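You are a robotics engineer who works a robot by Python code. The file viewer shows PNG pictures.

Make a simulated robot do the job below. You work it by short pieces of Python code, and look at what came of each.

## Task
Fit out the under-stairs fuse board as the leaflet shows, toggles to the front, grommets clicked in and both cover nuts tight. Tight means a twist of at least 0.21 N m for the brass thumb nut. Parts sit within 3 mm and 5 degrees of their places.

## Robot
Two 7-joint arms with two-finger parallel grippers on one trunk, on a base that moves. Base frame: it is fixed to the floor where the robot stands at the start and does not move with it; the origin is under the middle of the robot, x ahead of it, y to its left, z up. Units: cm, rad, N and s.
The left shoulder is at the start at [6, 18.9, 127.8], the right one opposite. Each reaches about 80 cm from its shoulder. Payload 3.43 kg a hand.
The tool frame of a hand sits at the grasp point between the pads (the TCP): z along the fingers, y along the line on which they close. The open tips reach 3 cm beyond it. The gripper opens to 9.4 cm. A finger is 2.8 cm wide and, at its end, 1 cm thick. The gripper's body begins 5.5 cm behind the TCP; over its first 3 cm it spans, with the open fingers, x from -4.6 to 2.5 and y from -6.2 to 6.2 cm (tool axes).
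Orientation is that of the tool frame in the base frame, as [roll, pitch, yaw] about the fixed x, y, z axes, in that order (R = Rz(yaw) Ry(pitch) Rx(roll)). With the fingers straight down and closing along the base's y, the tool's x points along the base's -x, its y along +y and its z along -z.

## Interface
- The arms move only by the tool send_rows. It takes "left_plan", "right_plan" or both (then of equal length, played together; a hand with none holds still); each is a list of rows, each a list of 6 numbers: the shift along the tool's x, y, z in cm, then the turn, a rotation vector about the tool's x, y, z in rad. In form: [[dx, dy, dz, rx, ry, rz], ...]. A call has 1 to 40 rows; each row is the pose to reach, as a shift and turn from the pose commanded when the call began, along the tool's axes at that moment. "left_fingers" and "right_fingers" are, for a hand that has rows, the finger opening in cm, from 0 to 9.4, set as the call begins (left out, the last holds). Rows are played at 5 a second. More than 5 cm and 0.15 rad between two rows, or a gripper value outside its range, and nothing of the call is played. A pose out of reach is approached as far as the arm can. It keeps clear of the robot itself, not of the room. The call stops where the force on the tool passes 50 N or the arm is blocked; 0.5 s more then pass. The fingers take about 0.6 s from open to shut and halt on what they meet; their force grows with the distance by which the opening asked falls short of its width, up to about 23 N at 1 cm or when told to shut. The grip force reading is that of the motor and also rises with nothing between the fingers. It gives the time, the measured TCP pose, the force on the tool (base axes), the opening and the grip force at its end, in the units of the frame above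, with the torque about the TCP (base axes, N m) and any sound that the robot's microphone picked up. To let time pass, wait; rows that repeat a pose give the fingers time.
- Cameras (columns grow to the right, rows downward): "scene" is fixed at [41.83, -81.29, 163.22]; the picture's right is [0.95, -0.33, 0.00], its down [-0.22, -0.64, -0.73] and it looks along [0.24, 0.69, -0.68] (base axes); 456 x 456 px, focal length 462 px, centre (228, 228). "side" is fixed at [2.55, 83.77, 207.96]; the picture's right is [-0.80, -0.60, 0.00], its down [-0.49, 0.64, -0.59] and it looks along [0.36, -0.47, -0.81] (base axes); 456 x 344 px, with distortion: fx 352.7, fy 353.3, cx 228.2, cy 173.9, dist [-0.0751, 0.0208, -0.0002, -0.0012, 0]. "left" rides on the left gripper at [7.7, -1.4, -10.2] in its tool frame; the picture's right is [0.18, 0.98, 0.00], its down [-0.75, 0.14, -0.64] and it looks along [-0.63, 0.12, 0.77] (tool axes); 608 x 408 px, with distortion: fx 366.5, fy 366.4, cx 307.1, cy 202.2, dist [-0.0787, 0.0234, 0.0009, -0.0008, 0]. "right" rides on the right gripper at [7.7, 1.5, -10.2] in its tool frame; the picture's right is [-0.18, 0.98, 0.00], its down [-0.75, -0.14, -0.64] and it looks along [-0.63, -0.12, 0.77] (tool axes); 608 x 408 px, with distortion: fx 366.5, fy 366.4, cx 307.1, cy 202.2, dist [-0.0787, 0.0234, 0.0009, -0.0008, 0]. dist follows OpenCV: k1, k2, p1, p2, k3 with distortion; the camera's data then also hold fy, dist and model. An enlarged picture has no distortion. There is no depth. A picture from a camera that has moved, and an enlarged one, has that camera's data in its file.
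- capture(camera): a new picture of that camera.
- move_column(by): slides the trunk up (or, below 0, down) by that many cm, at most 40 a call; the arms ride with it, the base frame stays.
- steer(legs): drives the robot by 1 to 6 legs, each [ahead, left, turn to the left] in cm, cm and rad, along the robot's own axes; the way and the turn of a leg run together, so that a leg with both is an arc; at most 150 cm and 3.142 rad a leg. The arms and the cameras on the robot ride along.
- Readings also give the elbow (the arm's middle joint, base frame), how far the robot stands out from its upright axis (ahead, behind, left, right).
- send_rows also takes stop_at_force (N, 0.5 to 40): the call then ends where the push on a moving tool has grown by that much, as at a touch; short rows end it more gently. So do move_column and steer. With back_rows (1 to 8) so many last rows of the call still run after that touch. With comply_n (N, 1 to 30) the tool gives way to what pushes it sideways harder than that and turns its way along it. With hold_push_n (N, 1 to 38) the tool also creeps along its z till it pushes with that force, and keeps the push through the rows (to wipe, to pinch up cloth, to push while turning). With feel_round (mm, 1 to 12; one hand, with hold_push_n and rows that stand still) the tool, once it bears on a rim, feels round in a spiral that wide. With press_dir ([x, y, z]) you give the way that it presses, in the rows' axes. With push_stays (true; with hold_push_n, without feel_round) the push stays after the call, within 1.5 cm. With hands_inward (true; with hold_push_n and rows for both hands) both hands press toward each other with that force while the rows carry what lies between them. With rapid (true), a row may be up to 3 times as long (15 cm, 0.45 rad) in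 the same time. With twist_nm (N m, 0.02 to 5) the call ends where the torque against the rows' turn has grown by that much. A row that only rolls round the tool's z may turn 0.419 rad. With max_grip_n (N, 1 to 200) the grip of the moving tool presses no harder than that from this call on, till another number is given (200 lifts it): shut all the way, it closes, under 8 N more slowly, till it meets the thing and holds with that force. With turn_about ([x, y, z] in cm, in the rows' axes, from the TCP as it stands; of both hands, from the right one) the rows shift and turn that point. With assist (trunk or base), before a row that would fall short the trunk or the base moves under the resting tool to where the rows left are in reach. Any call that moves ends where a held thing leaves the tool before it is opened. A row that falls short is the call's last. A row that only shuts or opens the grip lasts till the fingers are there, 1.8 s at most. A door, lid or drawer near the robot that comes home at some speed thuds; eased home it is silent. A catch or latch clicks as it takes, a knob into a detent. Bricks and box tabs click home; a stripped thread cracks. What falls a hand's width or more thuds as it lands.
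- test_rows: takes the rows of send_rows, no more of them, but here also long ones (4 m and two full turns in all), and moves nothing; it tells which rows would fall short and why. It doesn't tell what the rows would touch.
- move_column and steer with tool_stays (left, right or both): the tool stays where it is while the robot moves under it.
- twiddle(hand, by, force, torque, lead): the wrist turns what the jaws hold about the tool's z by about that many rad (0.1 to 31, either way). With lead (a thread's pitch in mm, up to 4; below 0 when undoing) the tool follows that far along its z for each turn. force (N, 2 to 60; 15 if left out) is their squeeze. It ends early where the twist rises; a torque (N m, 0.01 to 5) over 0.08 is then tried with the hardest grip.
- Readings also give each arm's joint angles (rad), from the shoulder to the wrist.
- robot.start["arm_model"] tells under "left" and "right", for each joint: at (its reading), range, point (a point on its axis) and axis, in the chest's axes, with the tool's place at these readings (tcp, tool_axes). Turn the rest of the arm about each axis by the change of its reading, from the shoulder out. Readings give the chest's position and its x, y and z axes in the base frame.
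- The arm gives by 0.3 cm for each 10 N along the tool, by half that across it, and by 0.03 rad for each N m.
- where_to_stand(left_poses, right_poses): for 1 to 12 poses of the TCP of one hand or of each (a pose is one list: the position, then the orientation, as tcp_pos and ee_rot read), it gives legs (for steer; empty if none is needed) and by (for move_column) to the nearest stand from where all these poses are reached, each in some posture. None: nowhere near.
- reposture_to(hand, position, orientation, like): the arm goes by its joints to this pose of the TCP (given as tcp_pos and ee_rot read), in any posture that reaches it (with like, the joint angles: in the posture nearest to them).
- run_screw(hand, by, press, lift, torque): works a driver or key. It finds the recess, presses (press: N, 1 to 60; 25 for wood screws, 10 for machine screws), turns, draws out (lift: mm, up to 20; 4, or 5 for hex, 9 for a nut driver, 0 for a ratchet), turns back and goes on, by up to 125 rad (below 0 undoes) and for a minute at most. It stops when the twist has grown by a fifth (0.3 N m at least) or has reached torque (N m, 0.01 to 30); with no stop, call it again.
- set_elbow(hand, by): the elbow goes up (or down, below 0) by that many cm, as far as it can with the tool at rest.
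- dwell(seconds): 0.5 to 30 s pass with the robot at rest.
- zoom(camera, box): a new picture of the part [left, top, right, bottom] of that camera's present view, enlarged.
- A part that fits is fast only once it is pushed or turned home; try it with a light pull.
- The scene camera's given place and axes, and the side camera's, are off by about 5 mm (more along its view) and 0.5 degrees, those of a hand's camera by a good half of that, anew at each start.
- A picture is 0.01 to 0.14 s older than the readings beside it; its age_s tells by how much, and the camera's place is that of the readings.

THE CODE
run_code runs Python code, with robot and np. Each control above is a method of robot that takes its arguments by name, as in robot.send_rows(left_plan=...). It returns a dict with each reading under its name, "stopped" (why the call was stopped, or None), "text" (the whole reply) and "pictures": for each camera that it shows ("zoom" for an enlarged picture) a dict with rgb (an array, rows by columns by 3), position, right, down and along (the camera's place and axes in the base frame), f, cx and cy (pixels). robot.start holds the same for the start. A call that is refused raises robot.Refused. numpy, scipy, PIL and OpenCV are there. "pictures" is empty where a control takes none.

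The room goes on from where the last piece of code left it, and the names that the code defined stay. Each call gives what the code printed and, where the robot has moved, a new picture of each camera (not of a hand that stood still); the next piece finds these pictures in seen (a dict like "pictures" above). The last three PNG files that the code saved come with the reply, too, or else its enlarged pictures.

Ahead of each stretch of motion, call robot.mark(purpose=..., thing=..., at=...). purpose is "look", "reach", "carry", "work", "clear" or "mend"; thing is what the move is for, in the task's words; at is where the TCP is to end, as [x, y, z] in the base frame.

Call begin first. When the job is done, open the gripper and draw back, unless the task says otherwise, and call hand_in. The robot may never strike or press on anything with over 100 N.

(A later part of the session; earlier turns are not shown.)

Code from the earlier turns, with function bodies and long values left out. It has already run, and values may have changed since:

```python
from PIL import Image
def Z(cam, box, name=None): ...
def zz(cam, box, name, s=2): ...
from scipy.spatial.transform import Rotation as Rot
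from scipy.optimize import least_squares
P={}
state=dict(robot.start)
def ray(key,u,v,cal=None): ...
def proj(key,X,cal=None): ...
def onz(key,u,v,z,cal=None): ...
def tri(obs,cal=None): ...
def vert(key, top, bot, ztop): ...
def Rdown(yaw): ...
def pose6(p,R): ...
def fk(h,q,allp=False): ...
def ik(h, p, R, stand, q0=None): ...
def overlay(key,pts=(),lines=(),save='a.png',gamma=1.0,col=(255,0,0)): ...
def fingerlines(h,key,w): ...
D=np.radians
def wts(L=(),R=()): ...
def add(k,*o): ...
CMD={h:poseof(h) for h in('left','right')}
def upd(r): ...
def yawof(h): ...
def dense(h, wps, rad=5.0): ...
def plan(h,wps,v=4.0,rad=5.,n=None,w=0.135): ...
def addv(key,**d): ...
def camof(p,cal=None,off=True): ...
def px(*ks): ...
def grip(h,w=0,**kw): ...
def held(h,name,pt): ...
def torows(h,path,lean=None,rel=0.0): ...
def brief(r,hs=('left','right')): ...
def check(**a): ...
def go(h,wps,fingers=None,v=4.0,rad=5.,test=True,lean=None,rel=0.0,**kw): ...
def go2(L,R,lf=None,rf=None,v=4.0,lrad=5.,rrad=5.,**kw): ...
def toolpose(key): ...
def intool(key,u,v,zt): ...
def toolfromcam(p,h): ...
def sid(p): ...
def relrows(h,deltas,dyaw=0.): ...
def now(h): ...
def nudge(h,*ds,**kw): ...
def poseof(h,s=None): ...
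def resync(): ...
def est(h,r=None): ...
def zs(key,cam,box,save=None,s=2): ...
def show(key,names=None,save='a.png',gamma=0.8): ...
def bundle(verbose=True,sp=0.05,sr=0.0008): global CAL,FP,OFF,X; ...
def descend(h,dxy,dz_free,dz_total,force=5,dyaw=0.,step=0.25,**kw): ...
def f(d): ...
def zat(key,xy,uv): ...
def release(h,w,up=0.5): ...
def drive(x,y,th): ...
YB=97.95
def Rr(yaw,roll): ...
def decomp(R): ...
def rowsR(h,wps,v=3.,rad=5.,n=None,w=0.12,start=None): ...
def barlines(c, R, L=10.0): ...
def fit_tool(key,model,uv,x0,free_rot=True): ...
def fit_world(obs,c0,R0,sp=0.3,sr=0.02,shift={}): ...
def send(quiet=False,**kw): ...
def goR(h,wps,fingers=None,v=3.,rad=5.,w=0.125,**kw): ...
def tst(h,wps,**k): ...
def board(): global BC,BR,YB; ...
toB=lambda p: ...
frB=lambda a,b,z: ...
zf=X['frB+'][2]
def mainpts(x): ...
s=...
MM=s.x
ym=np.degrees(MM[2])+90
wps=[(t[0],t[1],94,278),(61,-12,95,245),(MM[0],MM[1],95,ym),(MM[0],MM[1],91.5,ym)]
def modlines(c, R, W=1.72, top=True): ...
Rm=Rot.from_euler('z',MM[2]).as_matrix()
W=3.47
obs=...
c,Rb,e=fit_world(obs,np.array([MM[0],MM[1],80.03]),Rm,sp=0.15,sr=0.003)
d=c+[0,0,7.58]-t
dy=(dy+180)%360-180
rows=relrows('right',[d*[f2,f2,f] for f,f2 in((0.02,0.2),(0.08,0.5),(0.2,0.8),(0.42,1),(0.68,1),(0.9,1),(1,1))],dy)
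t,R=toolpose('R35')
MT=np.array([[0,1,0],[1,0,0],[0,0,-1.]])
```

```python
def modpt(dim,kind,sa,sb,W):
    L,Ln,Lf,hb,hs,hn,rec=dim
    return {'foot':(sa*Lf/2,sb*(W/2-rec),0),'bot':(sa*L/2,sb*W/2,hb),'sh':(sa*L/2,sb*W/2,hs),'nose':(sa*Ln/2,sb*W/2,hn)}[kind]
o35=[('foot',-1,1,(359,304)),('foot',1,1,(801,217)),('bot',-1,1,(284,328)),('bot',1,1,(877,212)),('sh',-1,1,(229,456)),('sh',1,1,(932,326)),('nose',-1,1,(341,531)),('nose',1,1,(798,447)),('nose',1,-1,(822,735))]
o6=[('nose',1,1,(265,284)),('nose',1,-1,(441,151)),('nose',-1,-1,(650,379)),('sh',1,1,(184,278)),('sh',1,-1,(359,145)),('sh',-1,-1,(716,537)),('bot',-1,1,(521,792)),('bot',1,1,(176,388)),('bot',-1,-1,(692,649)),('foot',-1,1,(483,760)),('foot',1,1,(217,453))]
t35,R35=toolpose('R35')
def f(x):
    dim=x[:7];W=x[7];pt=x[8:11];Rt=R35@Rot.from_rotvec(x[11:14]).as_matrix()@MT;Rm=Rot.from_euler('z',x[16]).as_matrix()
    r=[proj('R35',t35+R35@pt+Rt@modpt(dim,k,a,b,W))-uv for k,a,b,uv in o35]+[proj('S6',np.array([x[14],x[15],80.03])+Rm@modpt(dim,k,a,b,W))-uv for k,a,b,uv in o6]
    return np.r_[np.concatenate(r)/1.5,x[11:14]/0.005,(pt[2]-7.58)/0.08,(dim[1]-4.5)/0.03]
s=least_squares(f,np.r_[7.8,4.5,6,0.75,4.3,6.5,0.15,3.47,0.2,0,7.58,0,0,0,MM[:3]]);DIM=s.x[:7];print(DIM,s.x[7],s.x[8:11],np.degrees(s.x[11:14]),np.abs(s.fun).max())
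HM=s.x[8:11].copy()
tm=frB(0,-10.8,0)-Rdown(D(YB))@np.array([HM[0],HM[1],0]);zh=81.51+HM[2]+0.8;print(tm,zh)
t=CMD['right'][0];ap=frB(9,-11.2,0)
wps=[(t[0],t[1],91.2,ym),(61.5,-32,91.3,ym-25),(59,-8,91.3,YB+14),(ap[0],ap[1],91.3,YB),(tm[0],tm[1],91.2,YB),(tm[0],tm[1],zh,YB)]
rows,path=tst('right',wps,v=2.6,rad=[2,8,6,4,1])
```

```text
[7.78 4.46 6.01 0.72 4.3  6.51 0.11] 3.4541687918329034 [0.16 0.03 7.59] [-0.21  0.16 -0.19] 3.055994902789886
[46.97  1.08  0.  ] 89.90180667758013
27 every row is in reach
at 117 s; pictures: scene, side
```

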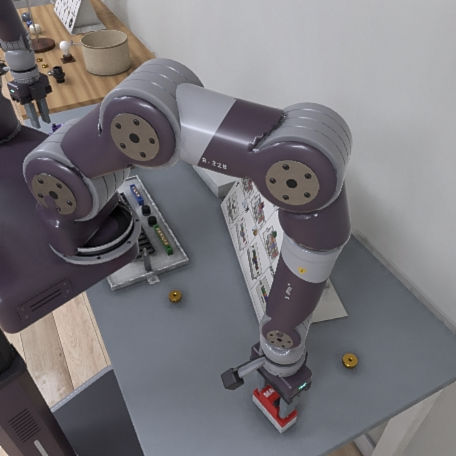

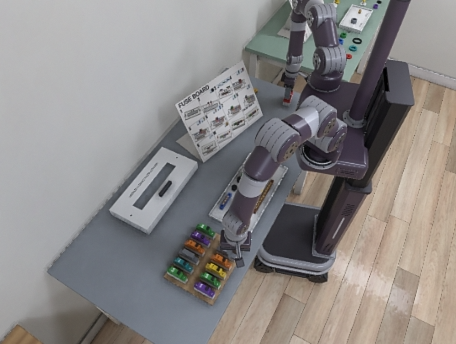

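```python
robot.mark(purpose='carry',thing='main switch',at=[tm[0],tm[1],88.4])
send(right_plan=rows);print(state['right_joint angles'])
zs('R36','right',[150,0,470,215]);t,R=toolpose('R36')
def slotlines(i0=0,i1=15): return [[frB(-3.06,-12.6+1.8*i+s,zf),frB(3.06,-12.6+1.8*i+s,zf)] for i in range(i0,i1) for s in(-0.125,0.125)]+[[frB(a,-12.725+1.8*i0,zf),frB(a,-12.475+1.8*(i1-1),zf)] for a in(-3.39,-3.06,3.06,3.39)]
overlay('R36',lines=slotlines(2,7),save='a.png',gamma=0.6,col=(0,255,0))
zs('S28','scene',[100,215,176,291],'b.png');zs('D17','side',[225,145,301,202],'c.png')
```

```text
t 119.3 stopped: stopped in row 10 (right hand): the held thing left the tool; the commanded pose is now the measured one
  right [ 61.39 -32.39  91.48] yaw 172.48 tilt [ 0.18 -0.44] F [0.2, -0.4, 0.2] T [0.01, 0.01, -0.04] w 0.0 17.6 cmd-meas [0. 0. 0.]
  > stopped in row 10 (right hand): the held thing left the tool; the commanded pose is now the measured one
[0.625, 0.677, 0.717, 2.028, 0.026, -0.286, -0.077]
at 119 s; pictures: scene, right, side, a.png, b.png, c.png
```

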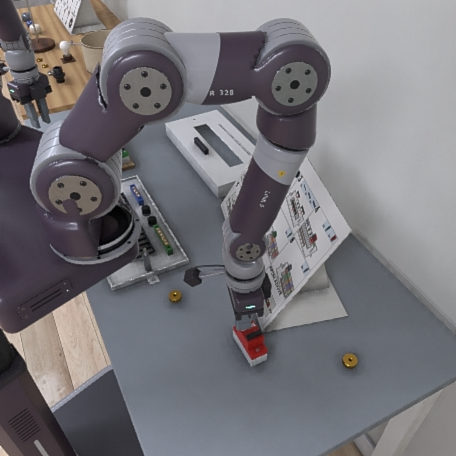

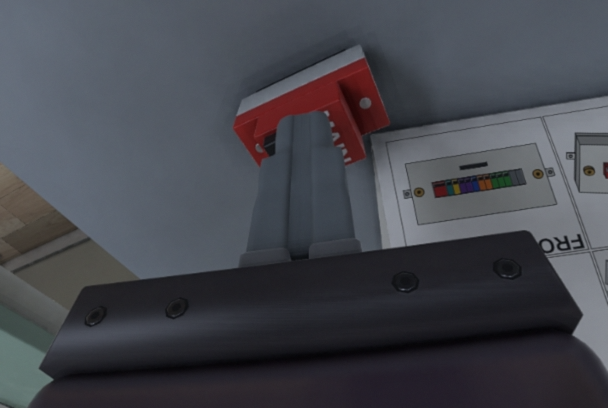

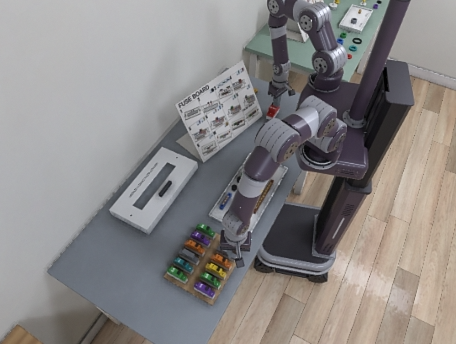

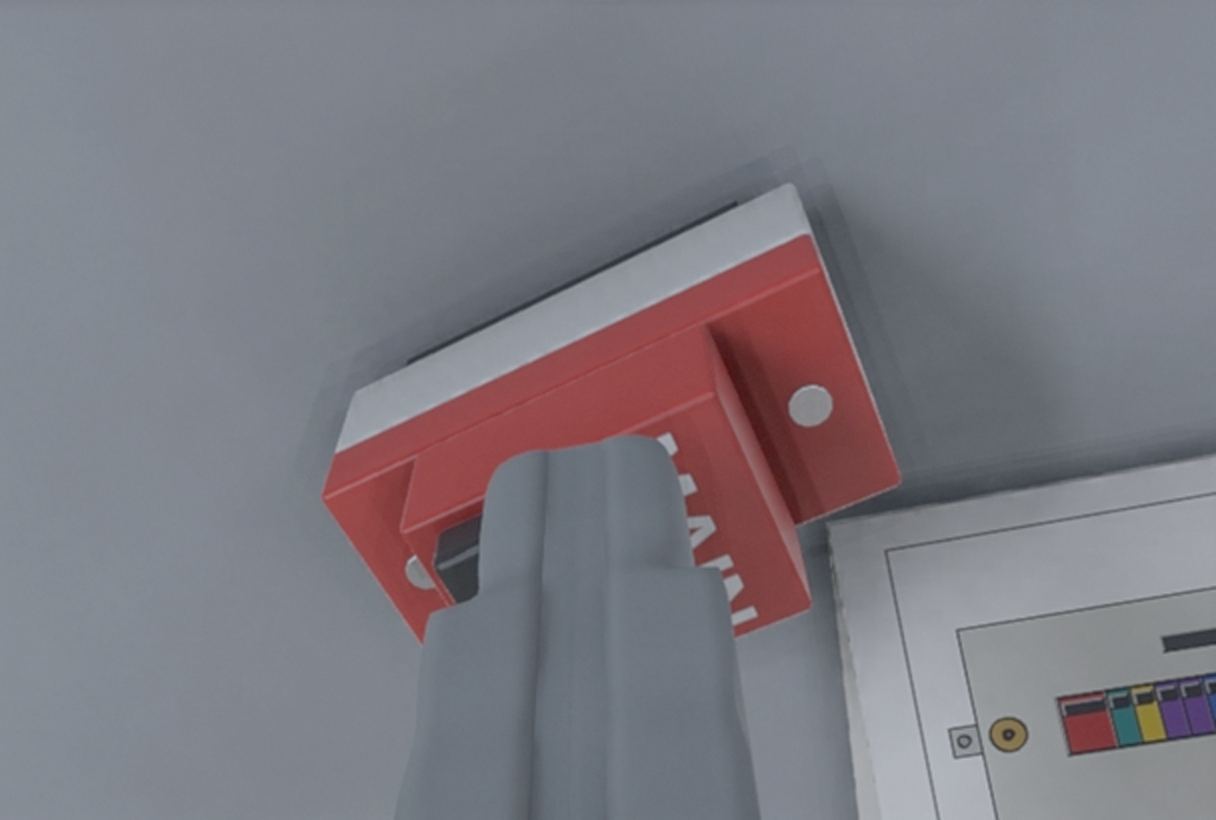

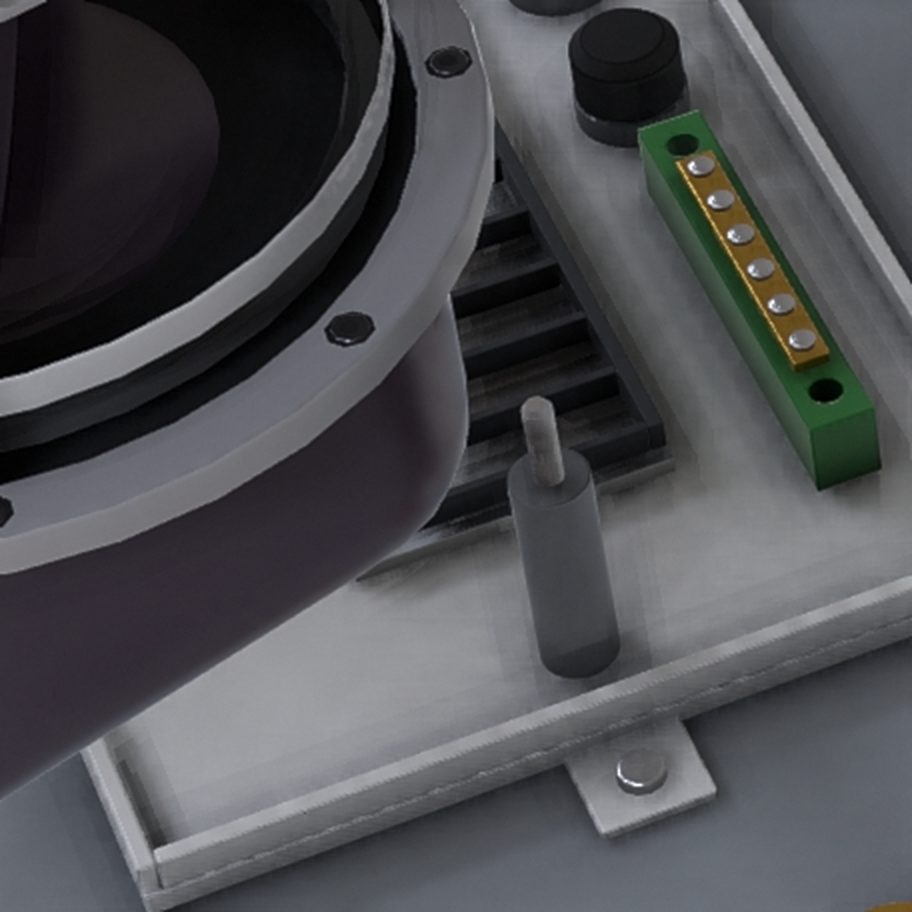

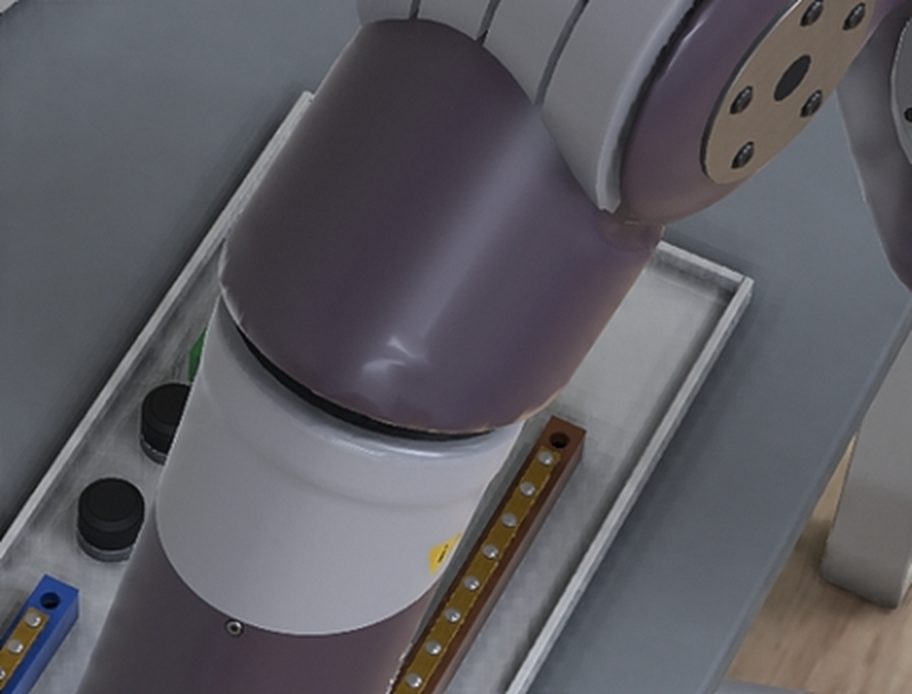

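```python
W=3.46
o=[('bot',-1,1,(356,391)),('bot',1,1,(793,182)),('sh',-1,1,(324,497)),('sh',1,1,(820,268)),('sh',1,-1,(901,480)),('nose',-1,1,(401,532)),('nose',1,1,(717,392)),('nose',1,-1,(811,607))]
obs=[('R36',modpt(DIM,k,a,b,W),uv) for k,a,b,uv in o]
c=np.array([61.7,-35.3,80.03]);Rb=Rot.from_euler('z',D(93)).as_matrix()
for it in range(3):
    def f(x): 
        Rm=Rot.from_euler('z',x[3]).as_matrix();return np.r_[np.concatenate([proj(k,x[:3]+Rm@np.array(m))-uv for k,m,uv in obs])/1.5,(x[2]-80.03)/0.1]
    s=least_squares(f,np.r_[c,D(93)])
c=s.x[:3];y2=np.degrees(s.x[3])+90;print(c,y2,np.abs(s.fun).max())
t,R=toolpose('R36');print(t,CMD['right'][0])
CMD['right']=(t,poseof('right')[1])
robot.mark(purpose='mend',thing='main switch',at=[c[0],c[1],87.55])
goR('right',[(c[0],c[1],91.3,y2),(c[0],c[1],87.52,y2)],fingers=6.2,v=1.3,rad=1.2)
zs('R37','right',[150,0,470,215]);t,R=toolpose('R37')
overlay('R37',lines=modlines(t+R@[0,0,7.5],R@MT,3.47),save='a.png',gamma=0.7,col=(0,255,0))
```

```text
[ 62.86 -32.72  79.89] 187.50331732113395 1.4495222356140403
[ 61.38 -32.37  91.45] [ 61.39 -32.39  91.48]
t 121.1 stopped: None
  right [ 62.8  -32.67  87.6 ] yaw 187.52 tilt [-0.02 -0.2 ] F [-0.3, -0.2, 0.1] T [0.06, 0.01, -0.02] w 6.19 0.0 cmd-meas [ 0.04 -0.04 -0.05]
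at 121 s; pictures: scene, right, side, a.png
```

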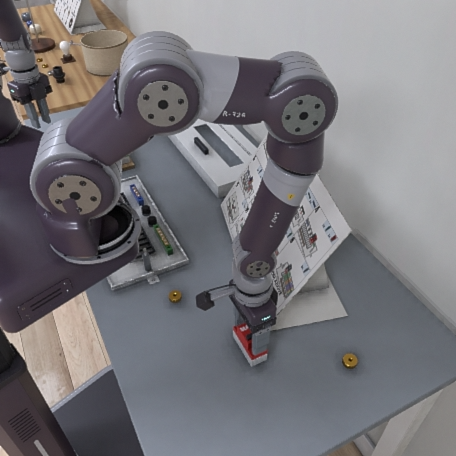

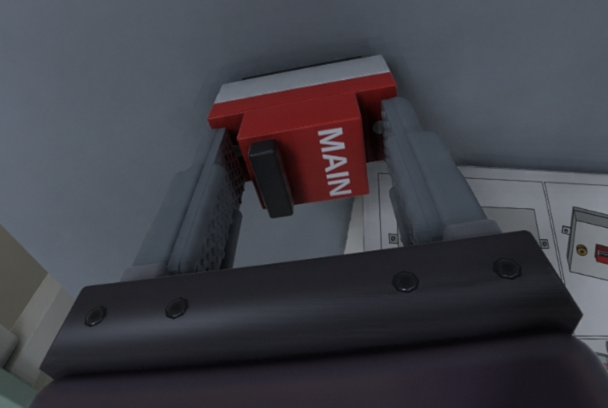

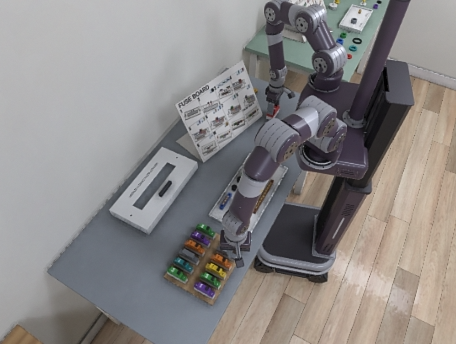

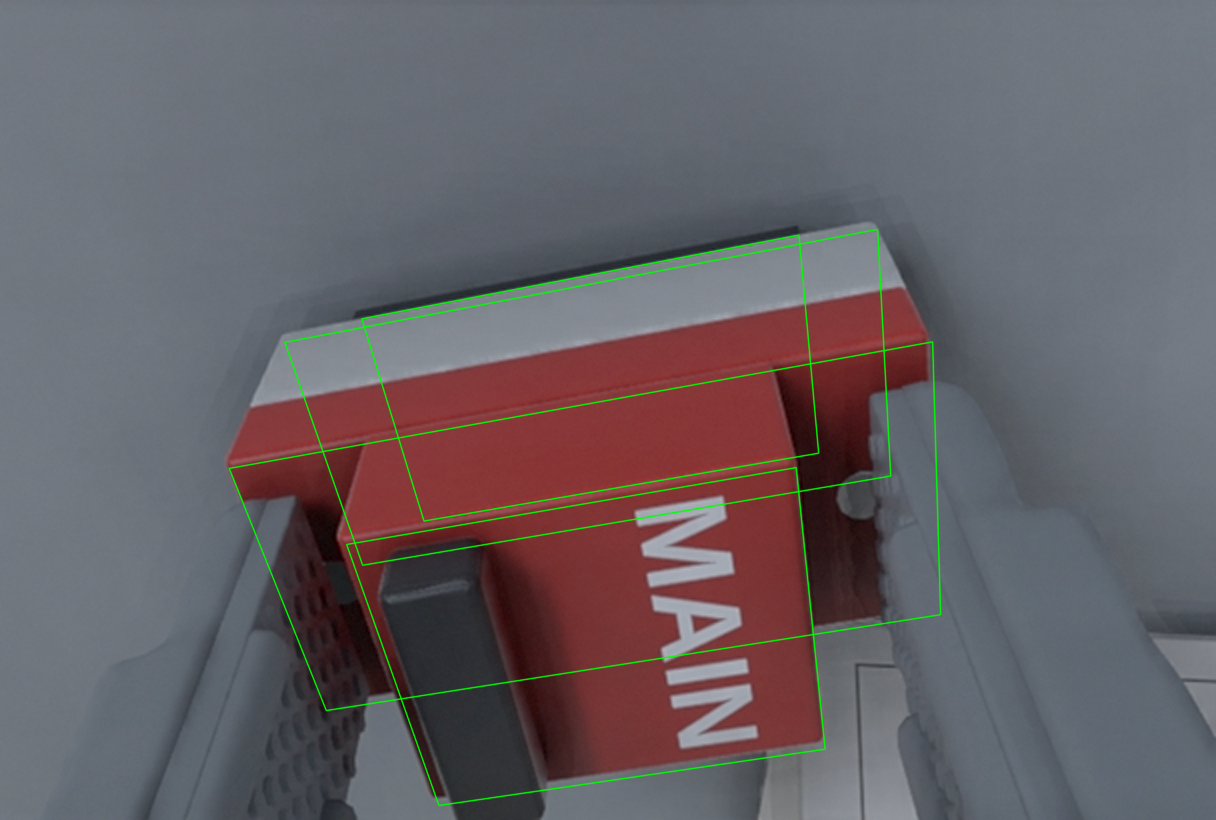

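```python
grip('right')
assert 4.3<state['right_width']<4.6
HM=np.array([0.08,0.03,7.52])
tm=frB(0,-10.8,0)-Rdown(D(YB))@np.array([HM[0],HM[1],0]);zh=81.51+HM[2]+0.8
t=CMD['right'][0];ap=frB(9,-11.2,0)
robot.mark(purpose='carry',thing='main switch',at=[tm[0],tm[1],88.4])
r=goR('right',[(t[0]-0.3,t[1],90.6,y2),(60.5,-22,90.8,y2-25),(59,-7,91.0,YB+14),(ap[0],ap[1],91.1,YB),(tm[0],tm[1],91.0,YB),(tm[0],tm[1],zh,YB)],v=2.2,rad=[2,6,6,4,1],w=0.11);print(state['right_joint angles'])
zs('R38','right',[150,0,470,215]);t,R=toolpose('R38')
overlay('R38',lines=slotlines(2,7),save='a.png',gamma=0.6,col=(0,255,0))
zs('S29','scene',[100,215,176,291],'b.png');zs('D18','side',[225,145,301,202],'c.png')
```

```text
t 122.1 stopped: None
  right [ 62.89 -32.64  87.7 ] yaw 187.50 tilt [ 0.01 -0.14] F [0.3, -0.9, 2.1] T [-0.07, -0.01, 0.01] w 4.46 23.2 cmd-meas [-0.05 -0.06 -0.15]
  > left_mean force: [-0.13, 0.01, 0.25]
  > right_mean force: [0.41, 0.0, 1.14]
t 124.1 stopped: stopped in row 8 (right hand): the held thing left the tool; the commanded pose is now the measured one
  right [ 61.   -25.01  90.71] yaw 168.84 tilt [ 0.07 -0.4 ] F [-0.4, 0.3, -0.5] T [0.0, 0.0, 0.03] w 0.01 18.4 cmd-meas [0. 0. 0.]
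  > stopped in row 8 (right hand): the held thing left the tool; the commanded pose is now the measured one
[0.288, 0.691, 0.744, 2.009, 0.019, -0.305, 0.332]
at 124 s; pictures: scene, right, side, a.png, b.png, c.png
```

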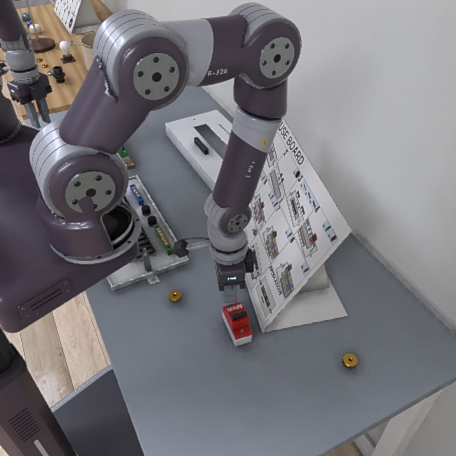

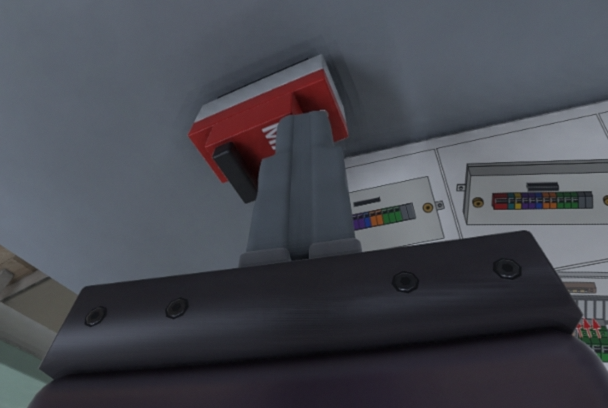

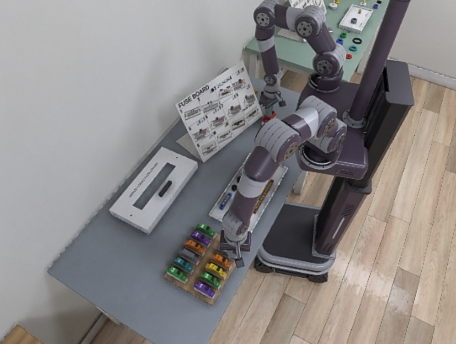

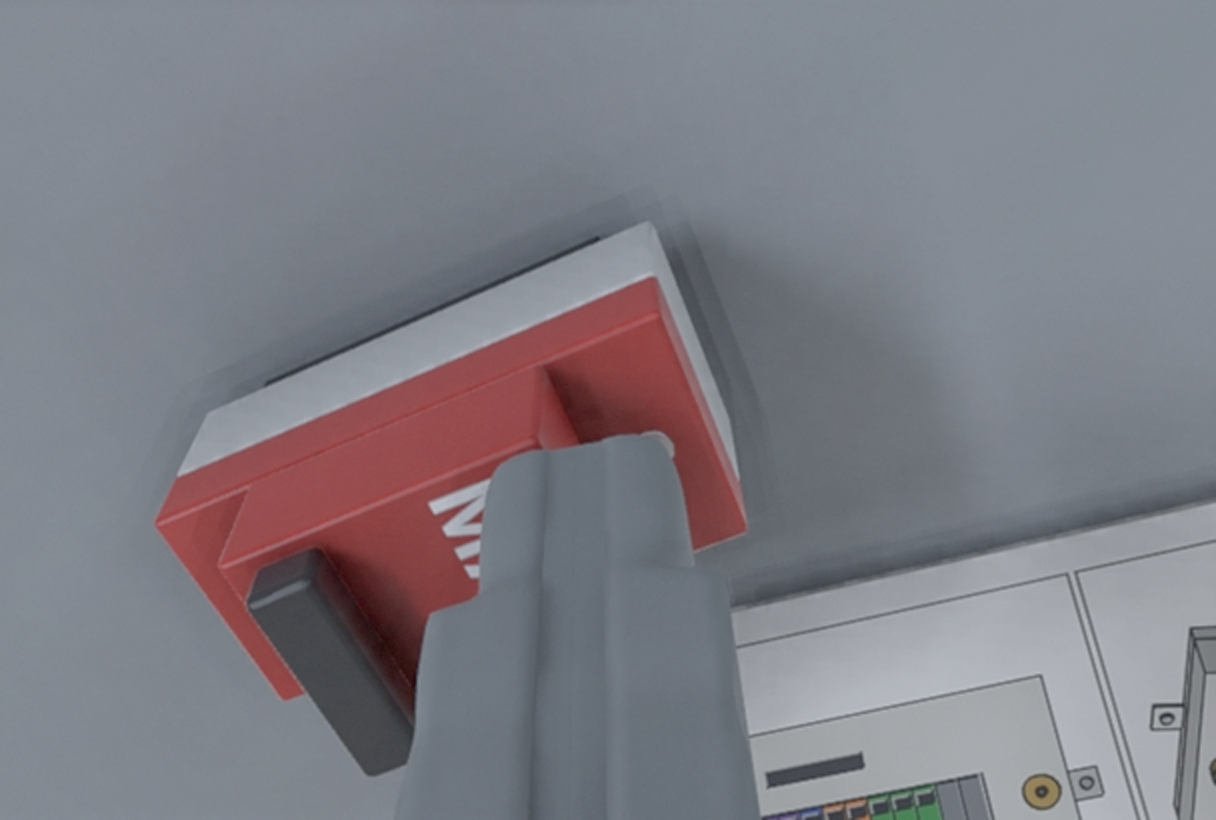

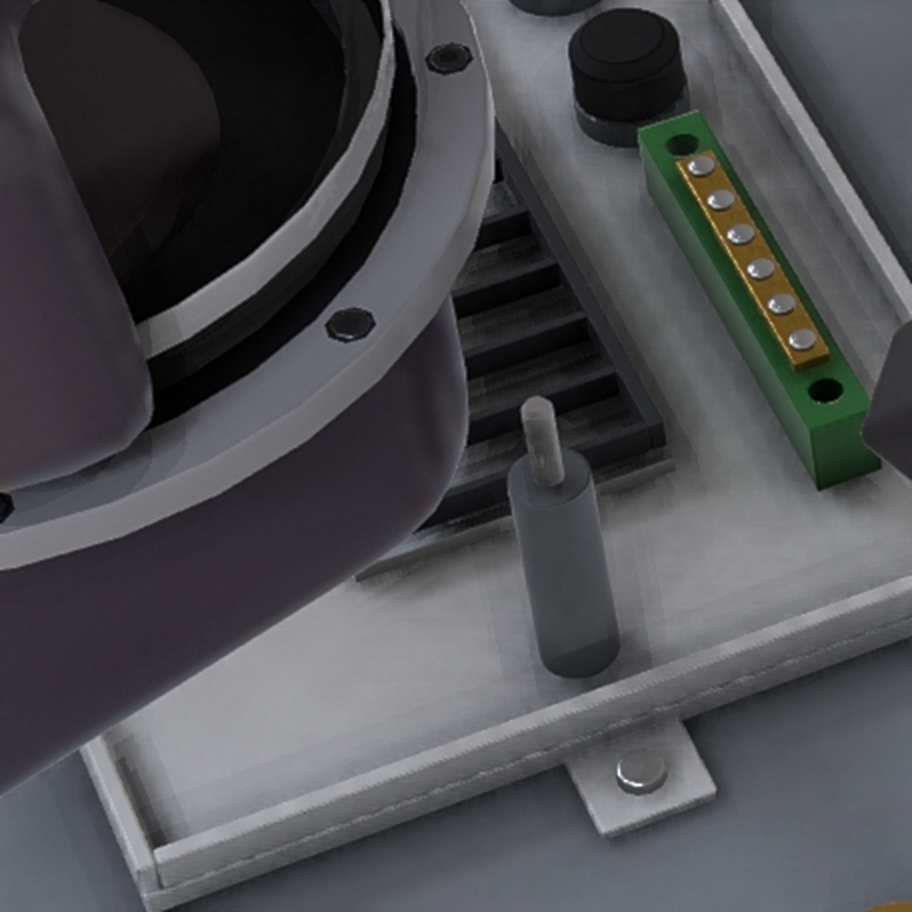

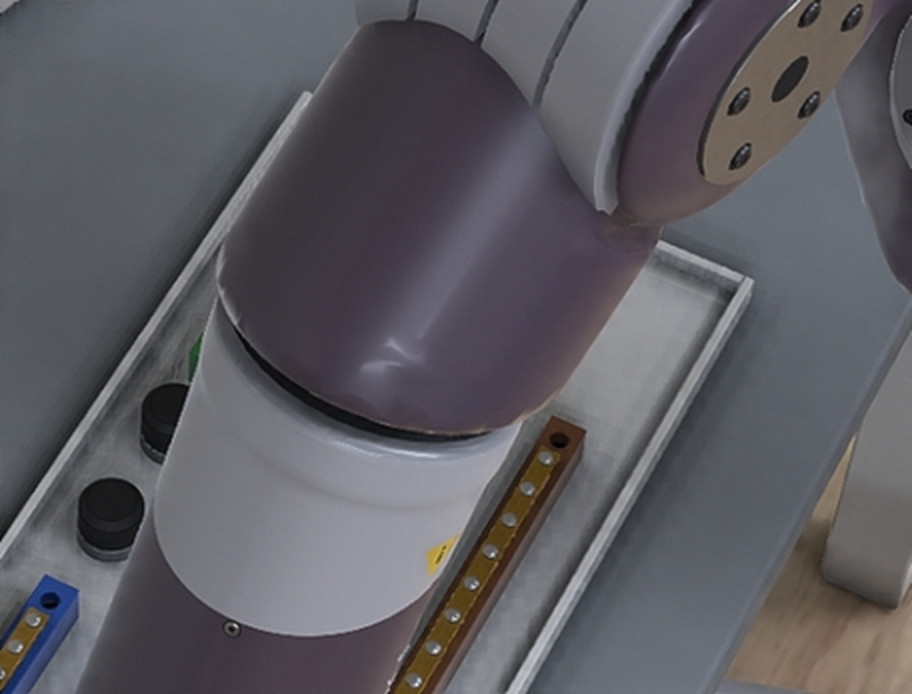

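```python
def fit_standing(key,o,W,c0,y0,z0=80.03):
    obs=[(modpt(DIM,k,a,b,W),uv) for k,a,b,uv in o]
    def f(x):
        Rm=Rot.from_euler('z',x[3]).as_matrix();return np.r_[np.concatenate([proj(key,x[:3]+Rm@np.array(m))-uv for m,uv in obs])/1.5,(x[2]-z0)/0.1]
    s=least_squares(f,np.r_[c0,z0,D(y0)]);return s.x[:3],np.degrees(s.x[3]),np.abs(s.fun).max()
c,y2,e=fit_standing('R38',[('bot',-1,1,(208,412)),('bot',1,1,(650,221)),('sh',-1,1,(156,524)),('sh',1,1,(662,314)),('sh',1,-1,(747,530)),('sh',-1,-1,(284,700)),('nose',-1,1,(219,569)),('nose',1,1,(539,440))],3.46,(62,-27),93);y2+=90
t,R=toolpose('R38');print(c,y2,e,t)
CMD['right']=(t,poseof('right')[1])
robot.mark(purpose='mend',thing='main switch',at=[c[0],c[1],87.5])
goR('right',[(c[0],c[1],90.9,y2),(c[0],c[1],c[2]+7.5,y2)],fingers=6.2,v=1.2,rad=0.8)
zs('R39','right',[150,0,470,215]);t,R=toolpose('R39')
overlay('R39',lines=modlines(t+R@[0,0,7.5],R@MT,3.47),save='a.png',gamma=0.7,col=(0,255,0))
```

```text
[ 61.63 -27.67  79.89] 181.26746980235754 1.8165216952725132 [ 60.87 -25.07  90.66]
t 126.2 stopped: None
  right [ 61.71 -27.35  87.58] yaw 181.15 tilt [ 0.17 -0.01] F [-0.2, -0.8, -0.1] T [0.03, 0.04, 0.0] w 6.2 0.0 cmd-meas [-0.05 -0.21 -0.12]
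at 126 s; pictures: scene, right, side, a.png
```

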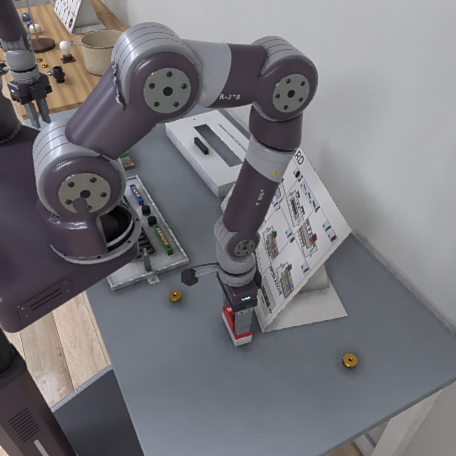

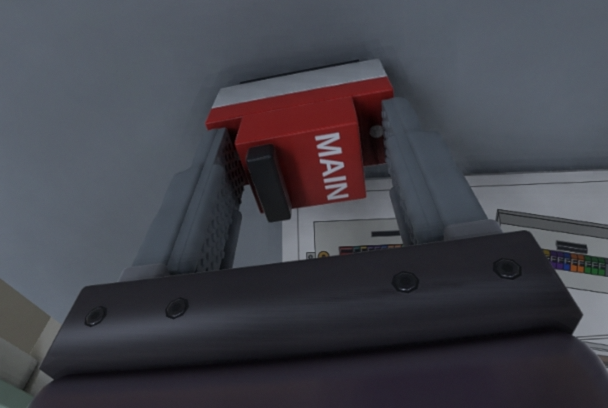

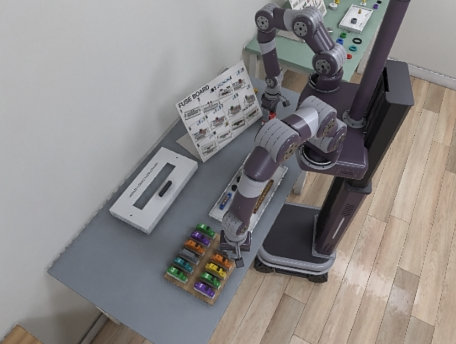

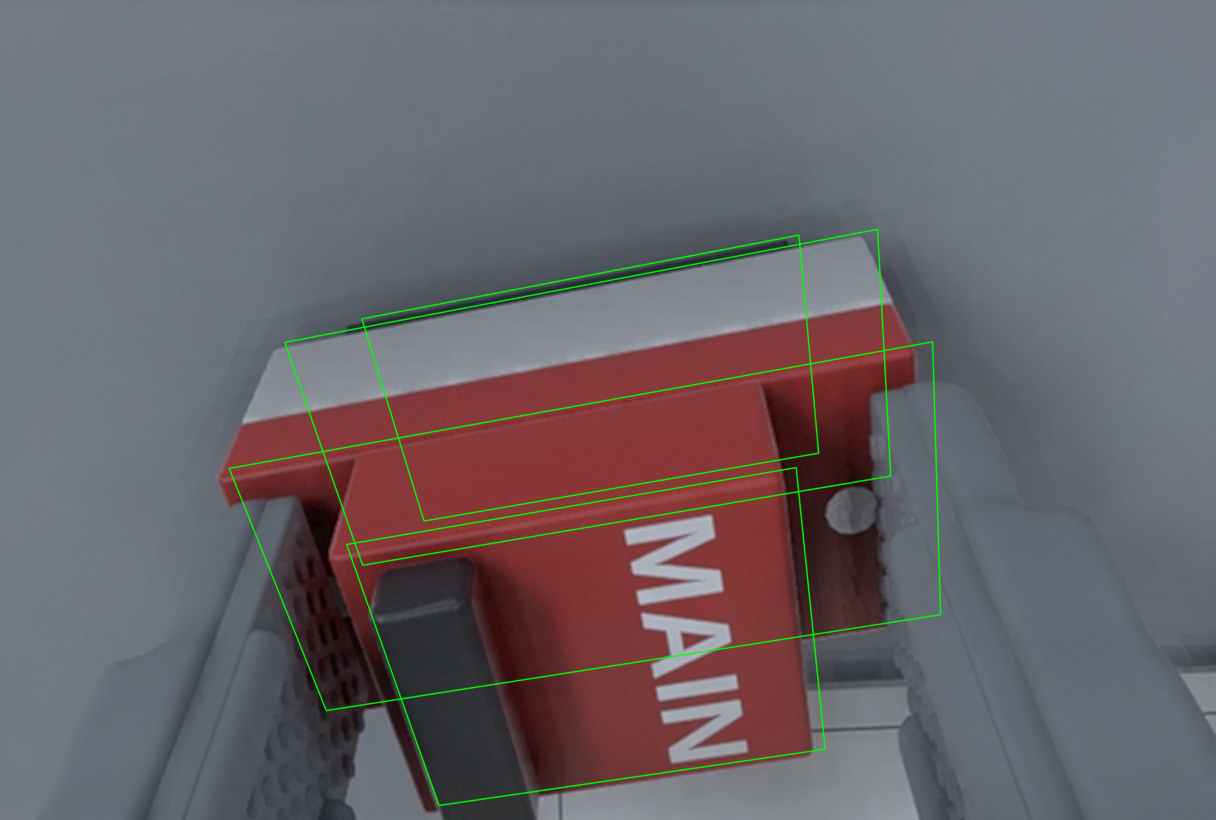

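```python
grip('right')
zs('R40','right',[150,0,470,215])
t=CMD['right'][0]
robot.mark(purpose='carry',thing='main switch',at=[tm[0],tm[1],88.4])
r=goR('right',[(t[0]-0.2,t[1],90.6,y2),(60.8,-20,90.8,y2-18)],v=1.6,rad=[2],w=0.08);print(state['right_joint angles'])
zs('R41','right',[150,0,470,215])
a=P['R40']['rgb'];b=P['R41']['rgb'];Image.fromarray(np.hstack([a,b])).save('a.png')
```

```text
t 127.8 stopped: None
  right [ 61.65 -27.46  87.4 ] yaw 181.18 tilt [ 0.05 -0.08] F [0.1, 1.1, 0.8] T [0.0, -0.01, -0.06] w 4.45 23.4 cmd-meas [ 0.01 -0.11  0.05]
  > left_mean force: [0.13, -0.14, -0.06]
  > right_mean force: [0.0, -0.04, 0.15]
t 130.1 stopped: None
  right [ 60.89 -19.97  90.92] yaw 163.55 tilt [0.03 0.2 ] F [-0.5, -0.3, -2.2] T [0.0, -0.05, -0.03] w 4.45 22.8 cmd-meas [-0.09 -0.03 -0.12]
[0.079, 0.691, 0.73, 1.984, -0.017, -0.264, 0.67]
at 130 s; pictures: scene, right, side, a.png
```

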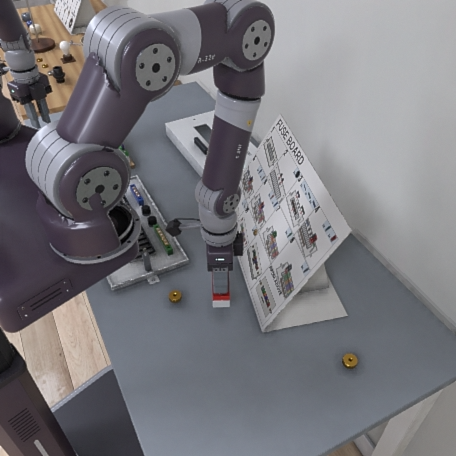

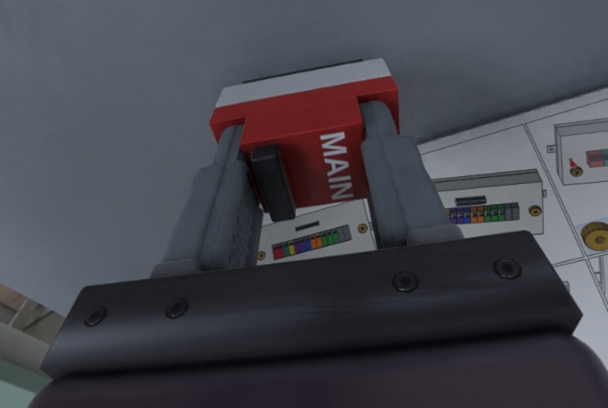

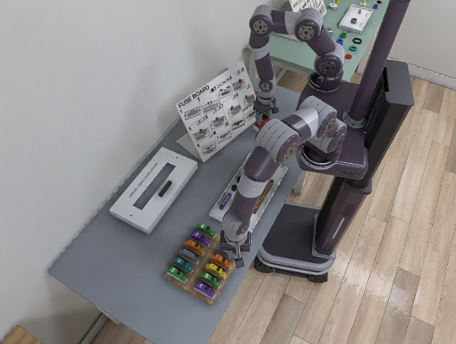

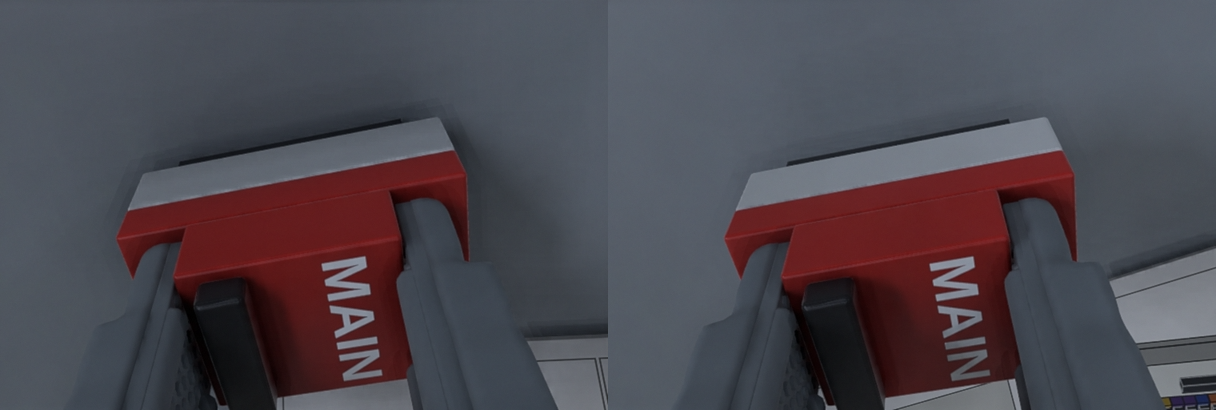

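```python
HM=np.array([-0.1,0.03,7.45])
tm=frB(0,-10.8,0)-Rdown(D(YB))@np.array([HM[0],HM[1],0]);zh=81.51+HM[2]+0.8
r=goR('right',[(59,-7,91.0,YB+16),(ap[0],ap[1],91.1,YB),(tm[0],tm[1],91.0,YB),(tm[0],tm[1],zh,YB)],v=1.6,rad=[6,4,1],w=0.08);print(state['right_joint angles'])
zs('R42','right',[150,0,470,215]);t,R=toolpose('R42')
overlay('R42',lines=slotlines(2,7),save='a.png',gamma=0.6,col=(0,255,0))
zs('S30','scene',[100,215,176,291],'b.png');zs('D19','side',[225,145,301,202],'c.png')
```

```text
t 136.0 stopped: None
  right [47.09  1.37 89.94] yaw 98.00 tilt [ 0.1  -0.03] F [-1.6, 0.4, -1.3] T [0.01, 0.0, -0.04] w 4.45 23.0 cmd-meas [-0.17 -0.04 -0.18]
[-0.88, 0.763, 0.642, 1.751, 0.066, -0.017, 2.69]
at 136 s; pictures: scene, right, side, a.png, b.png, c.png
```

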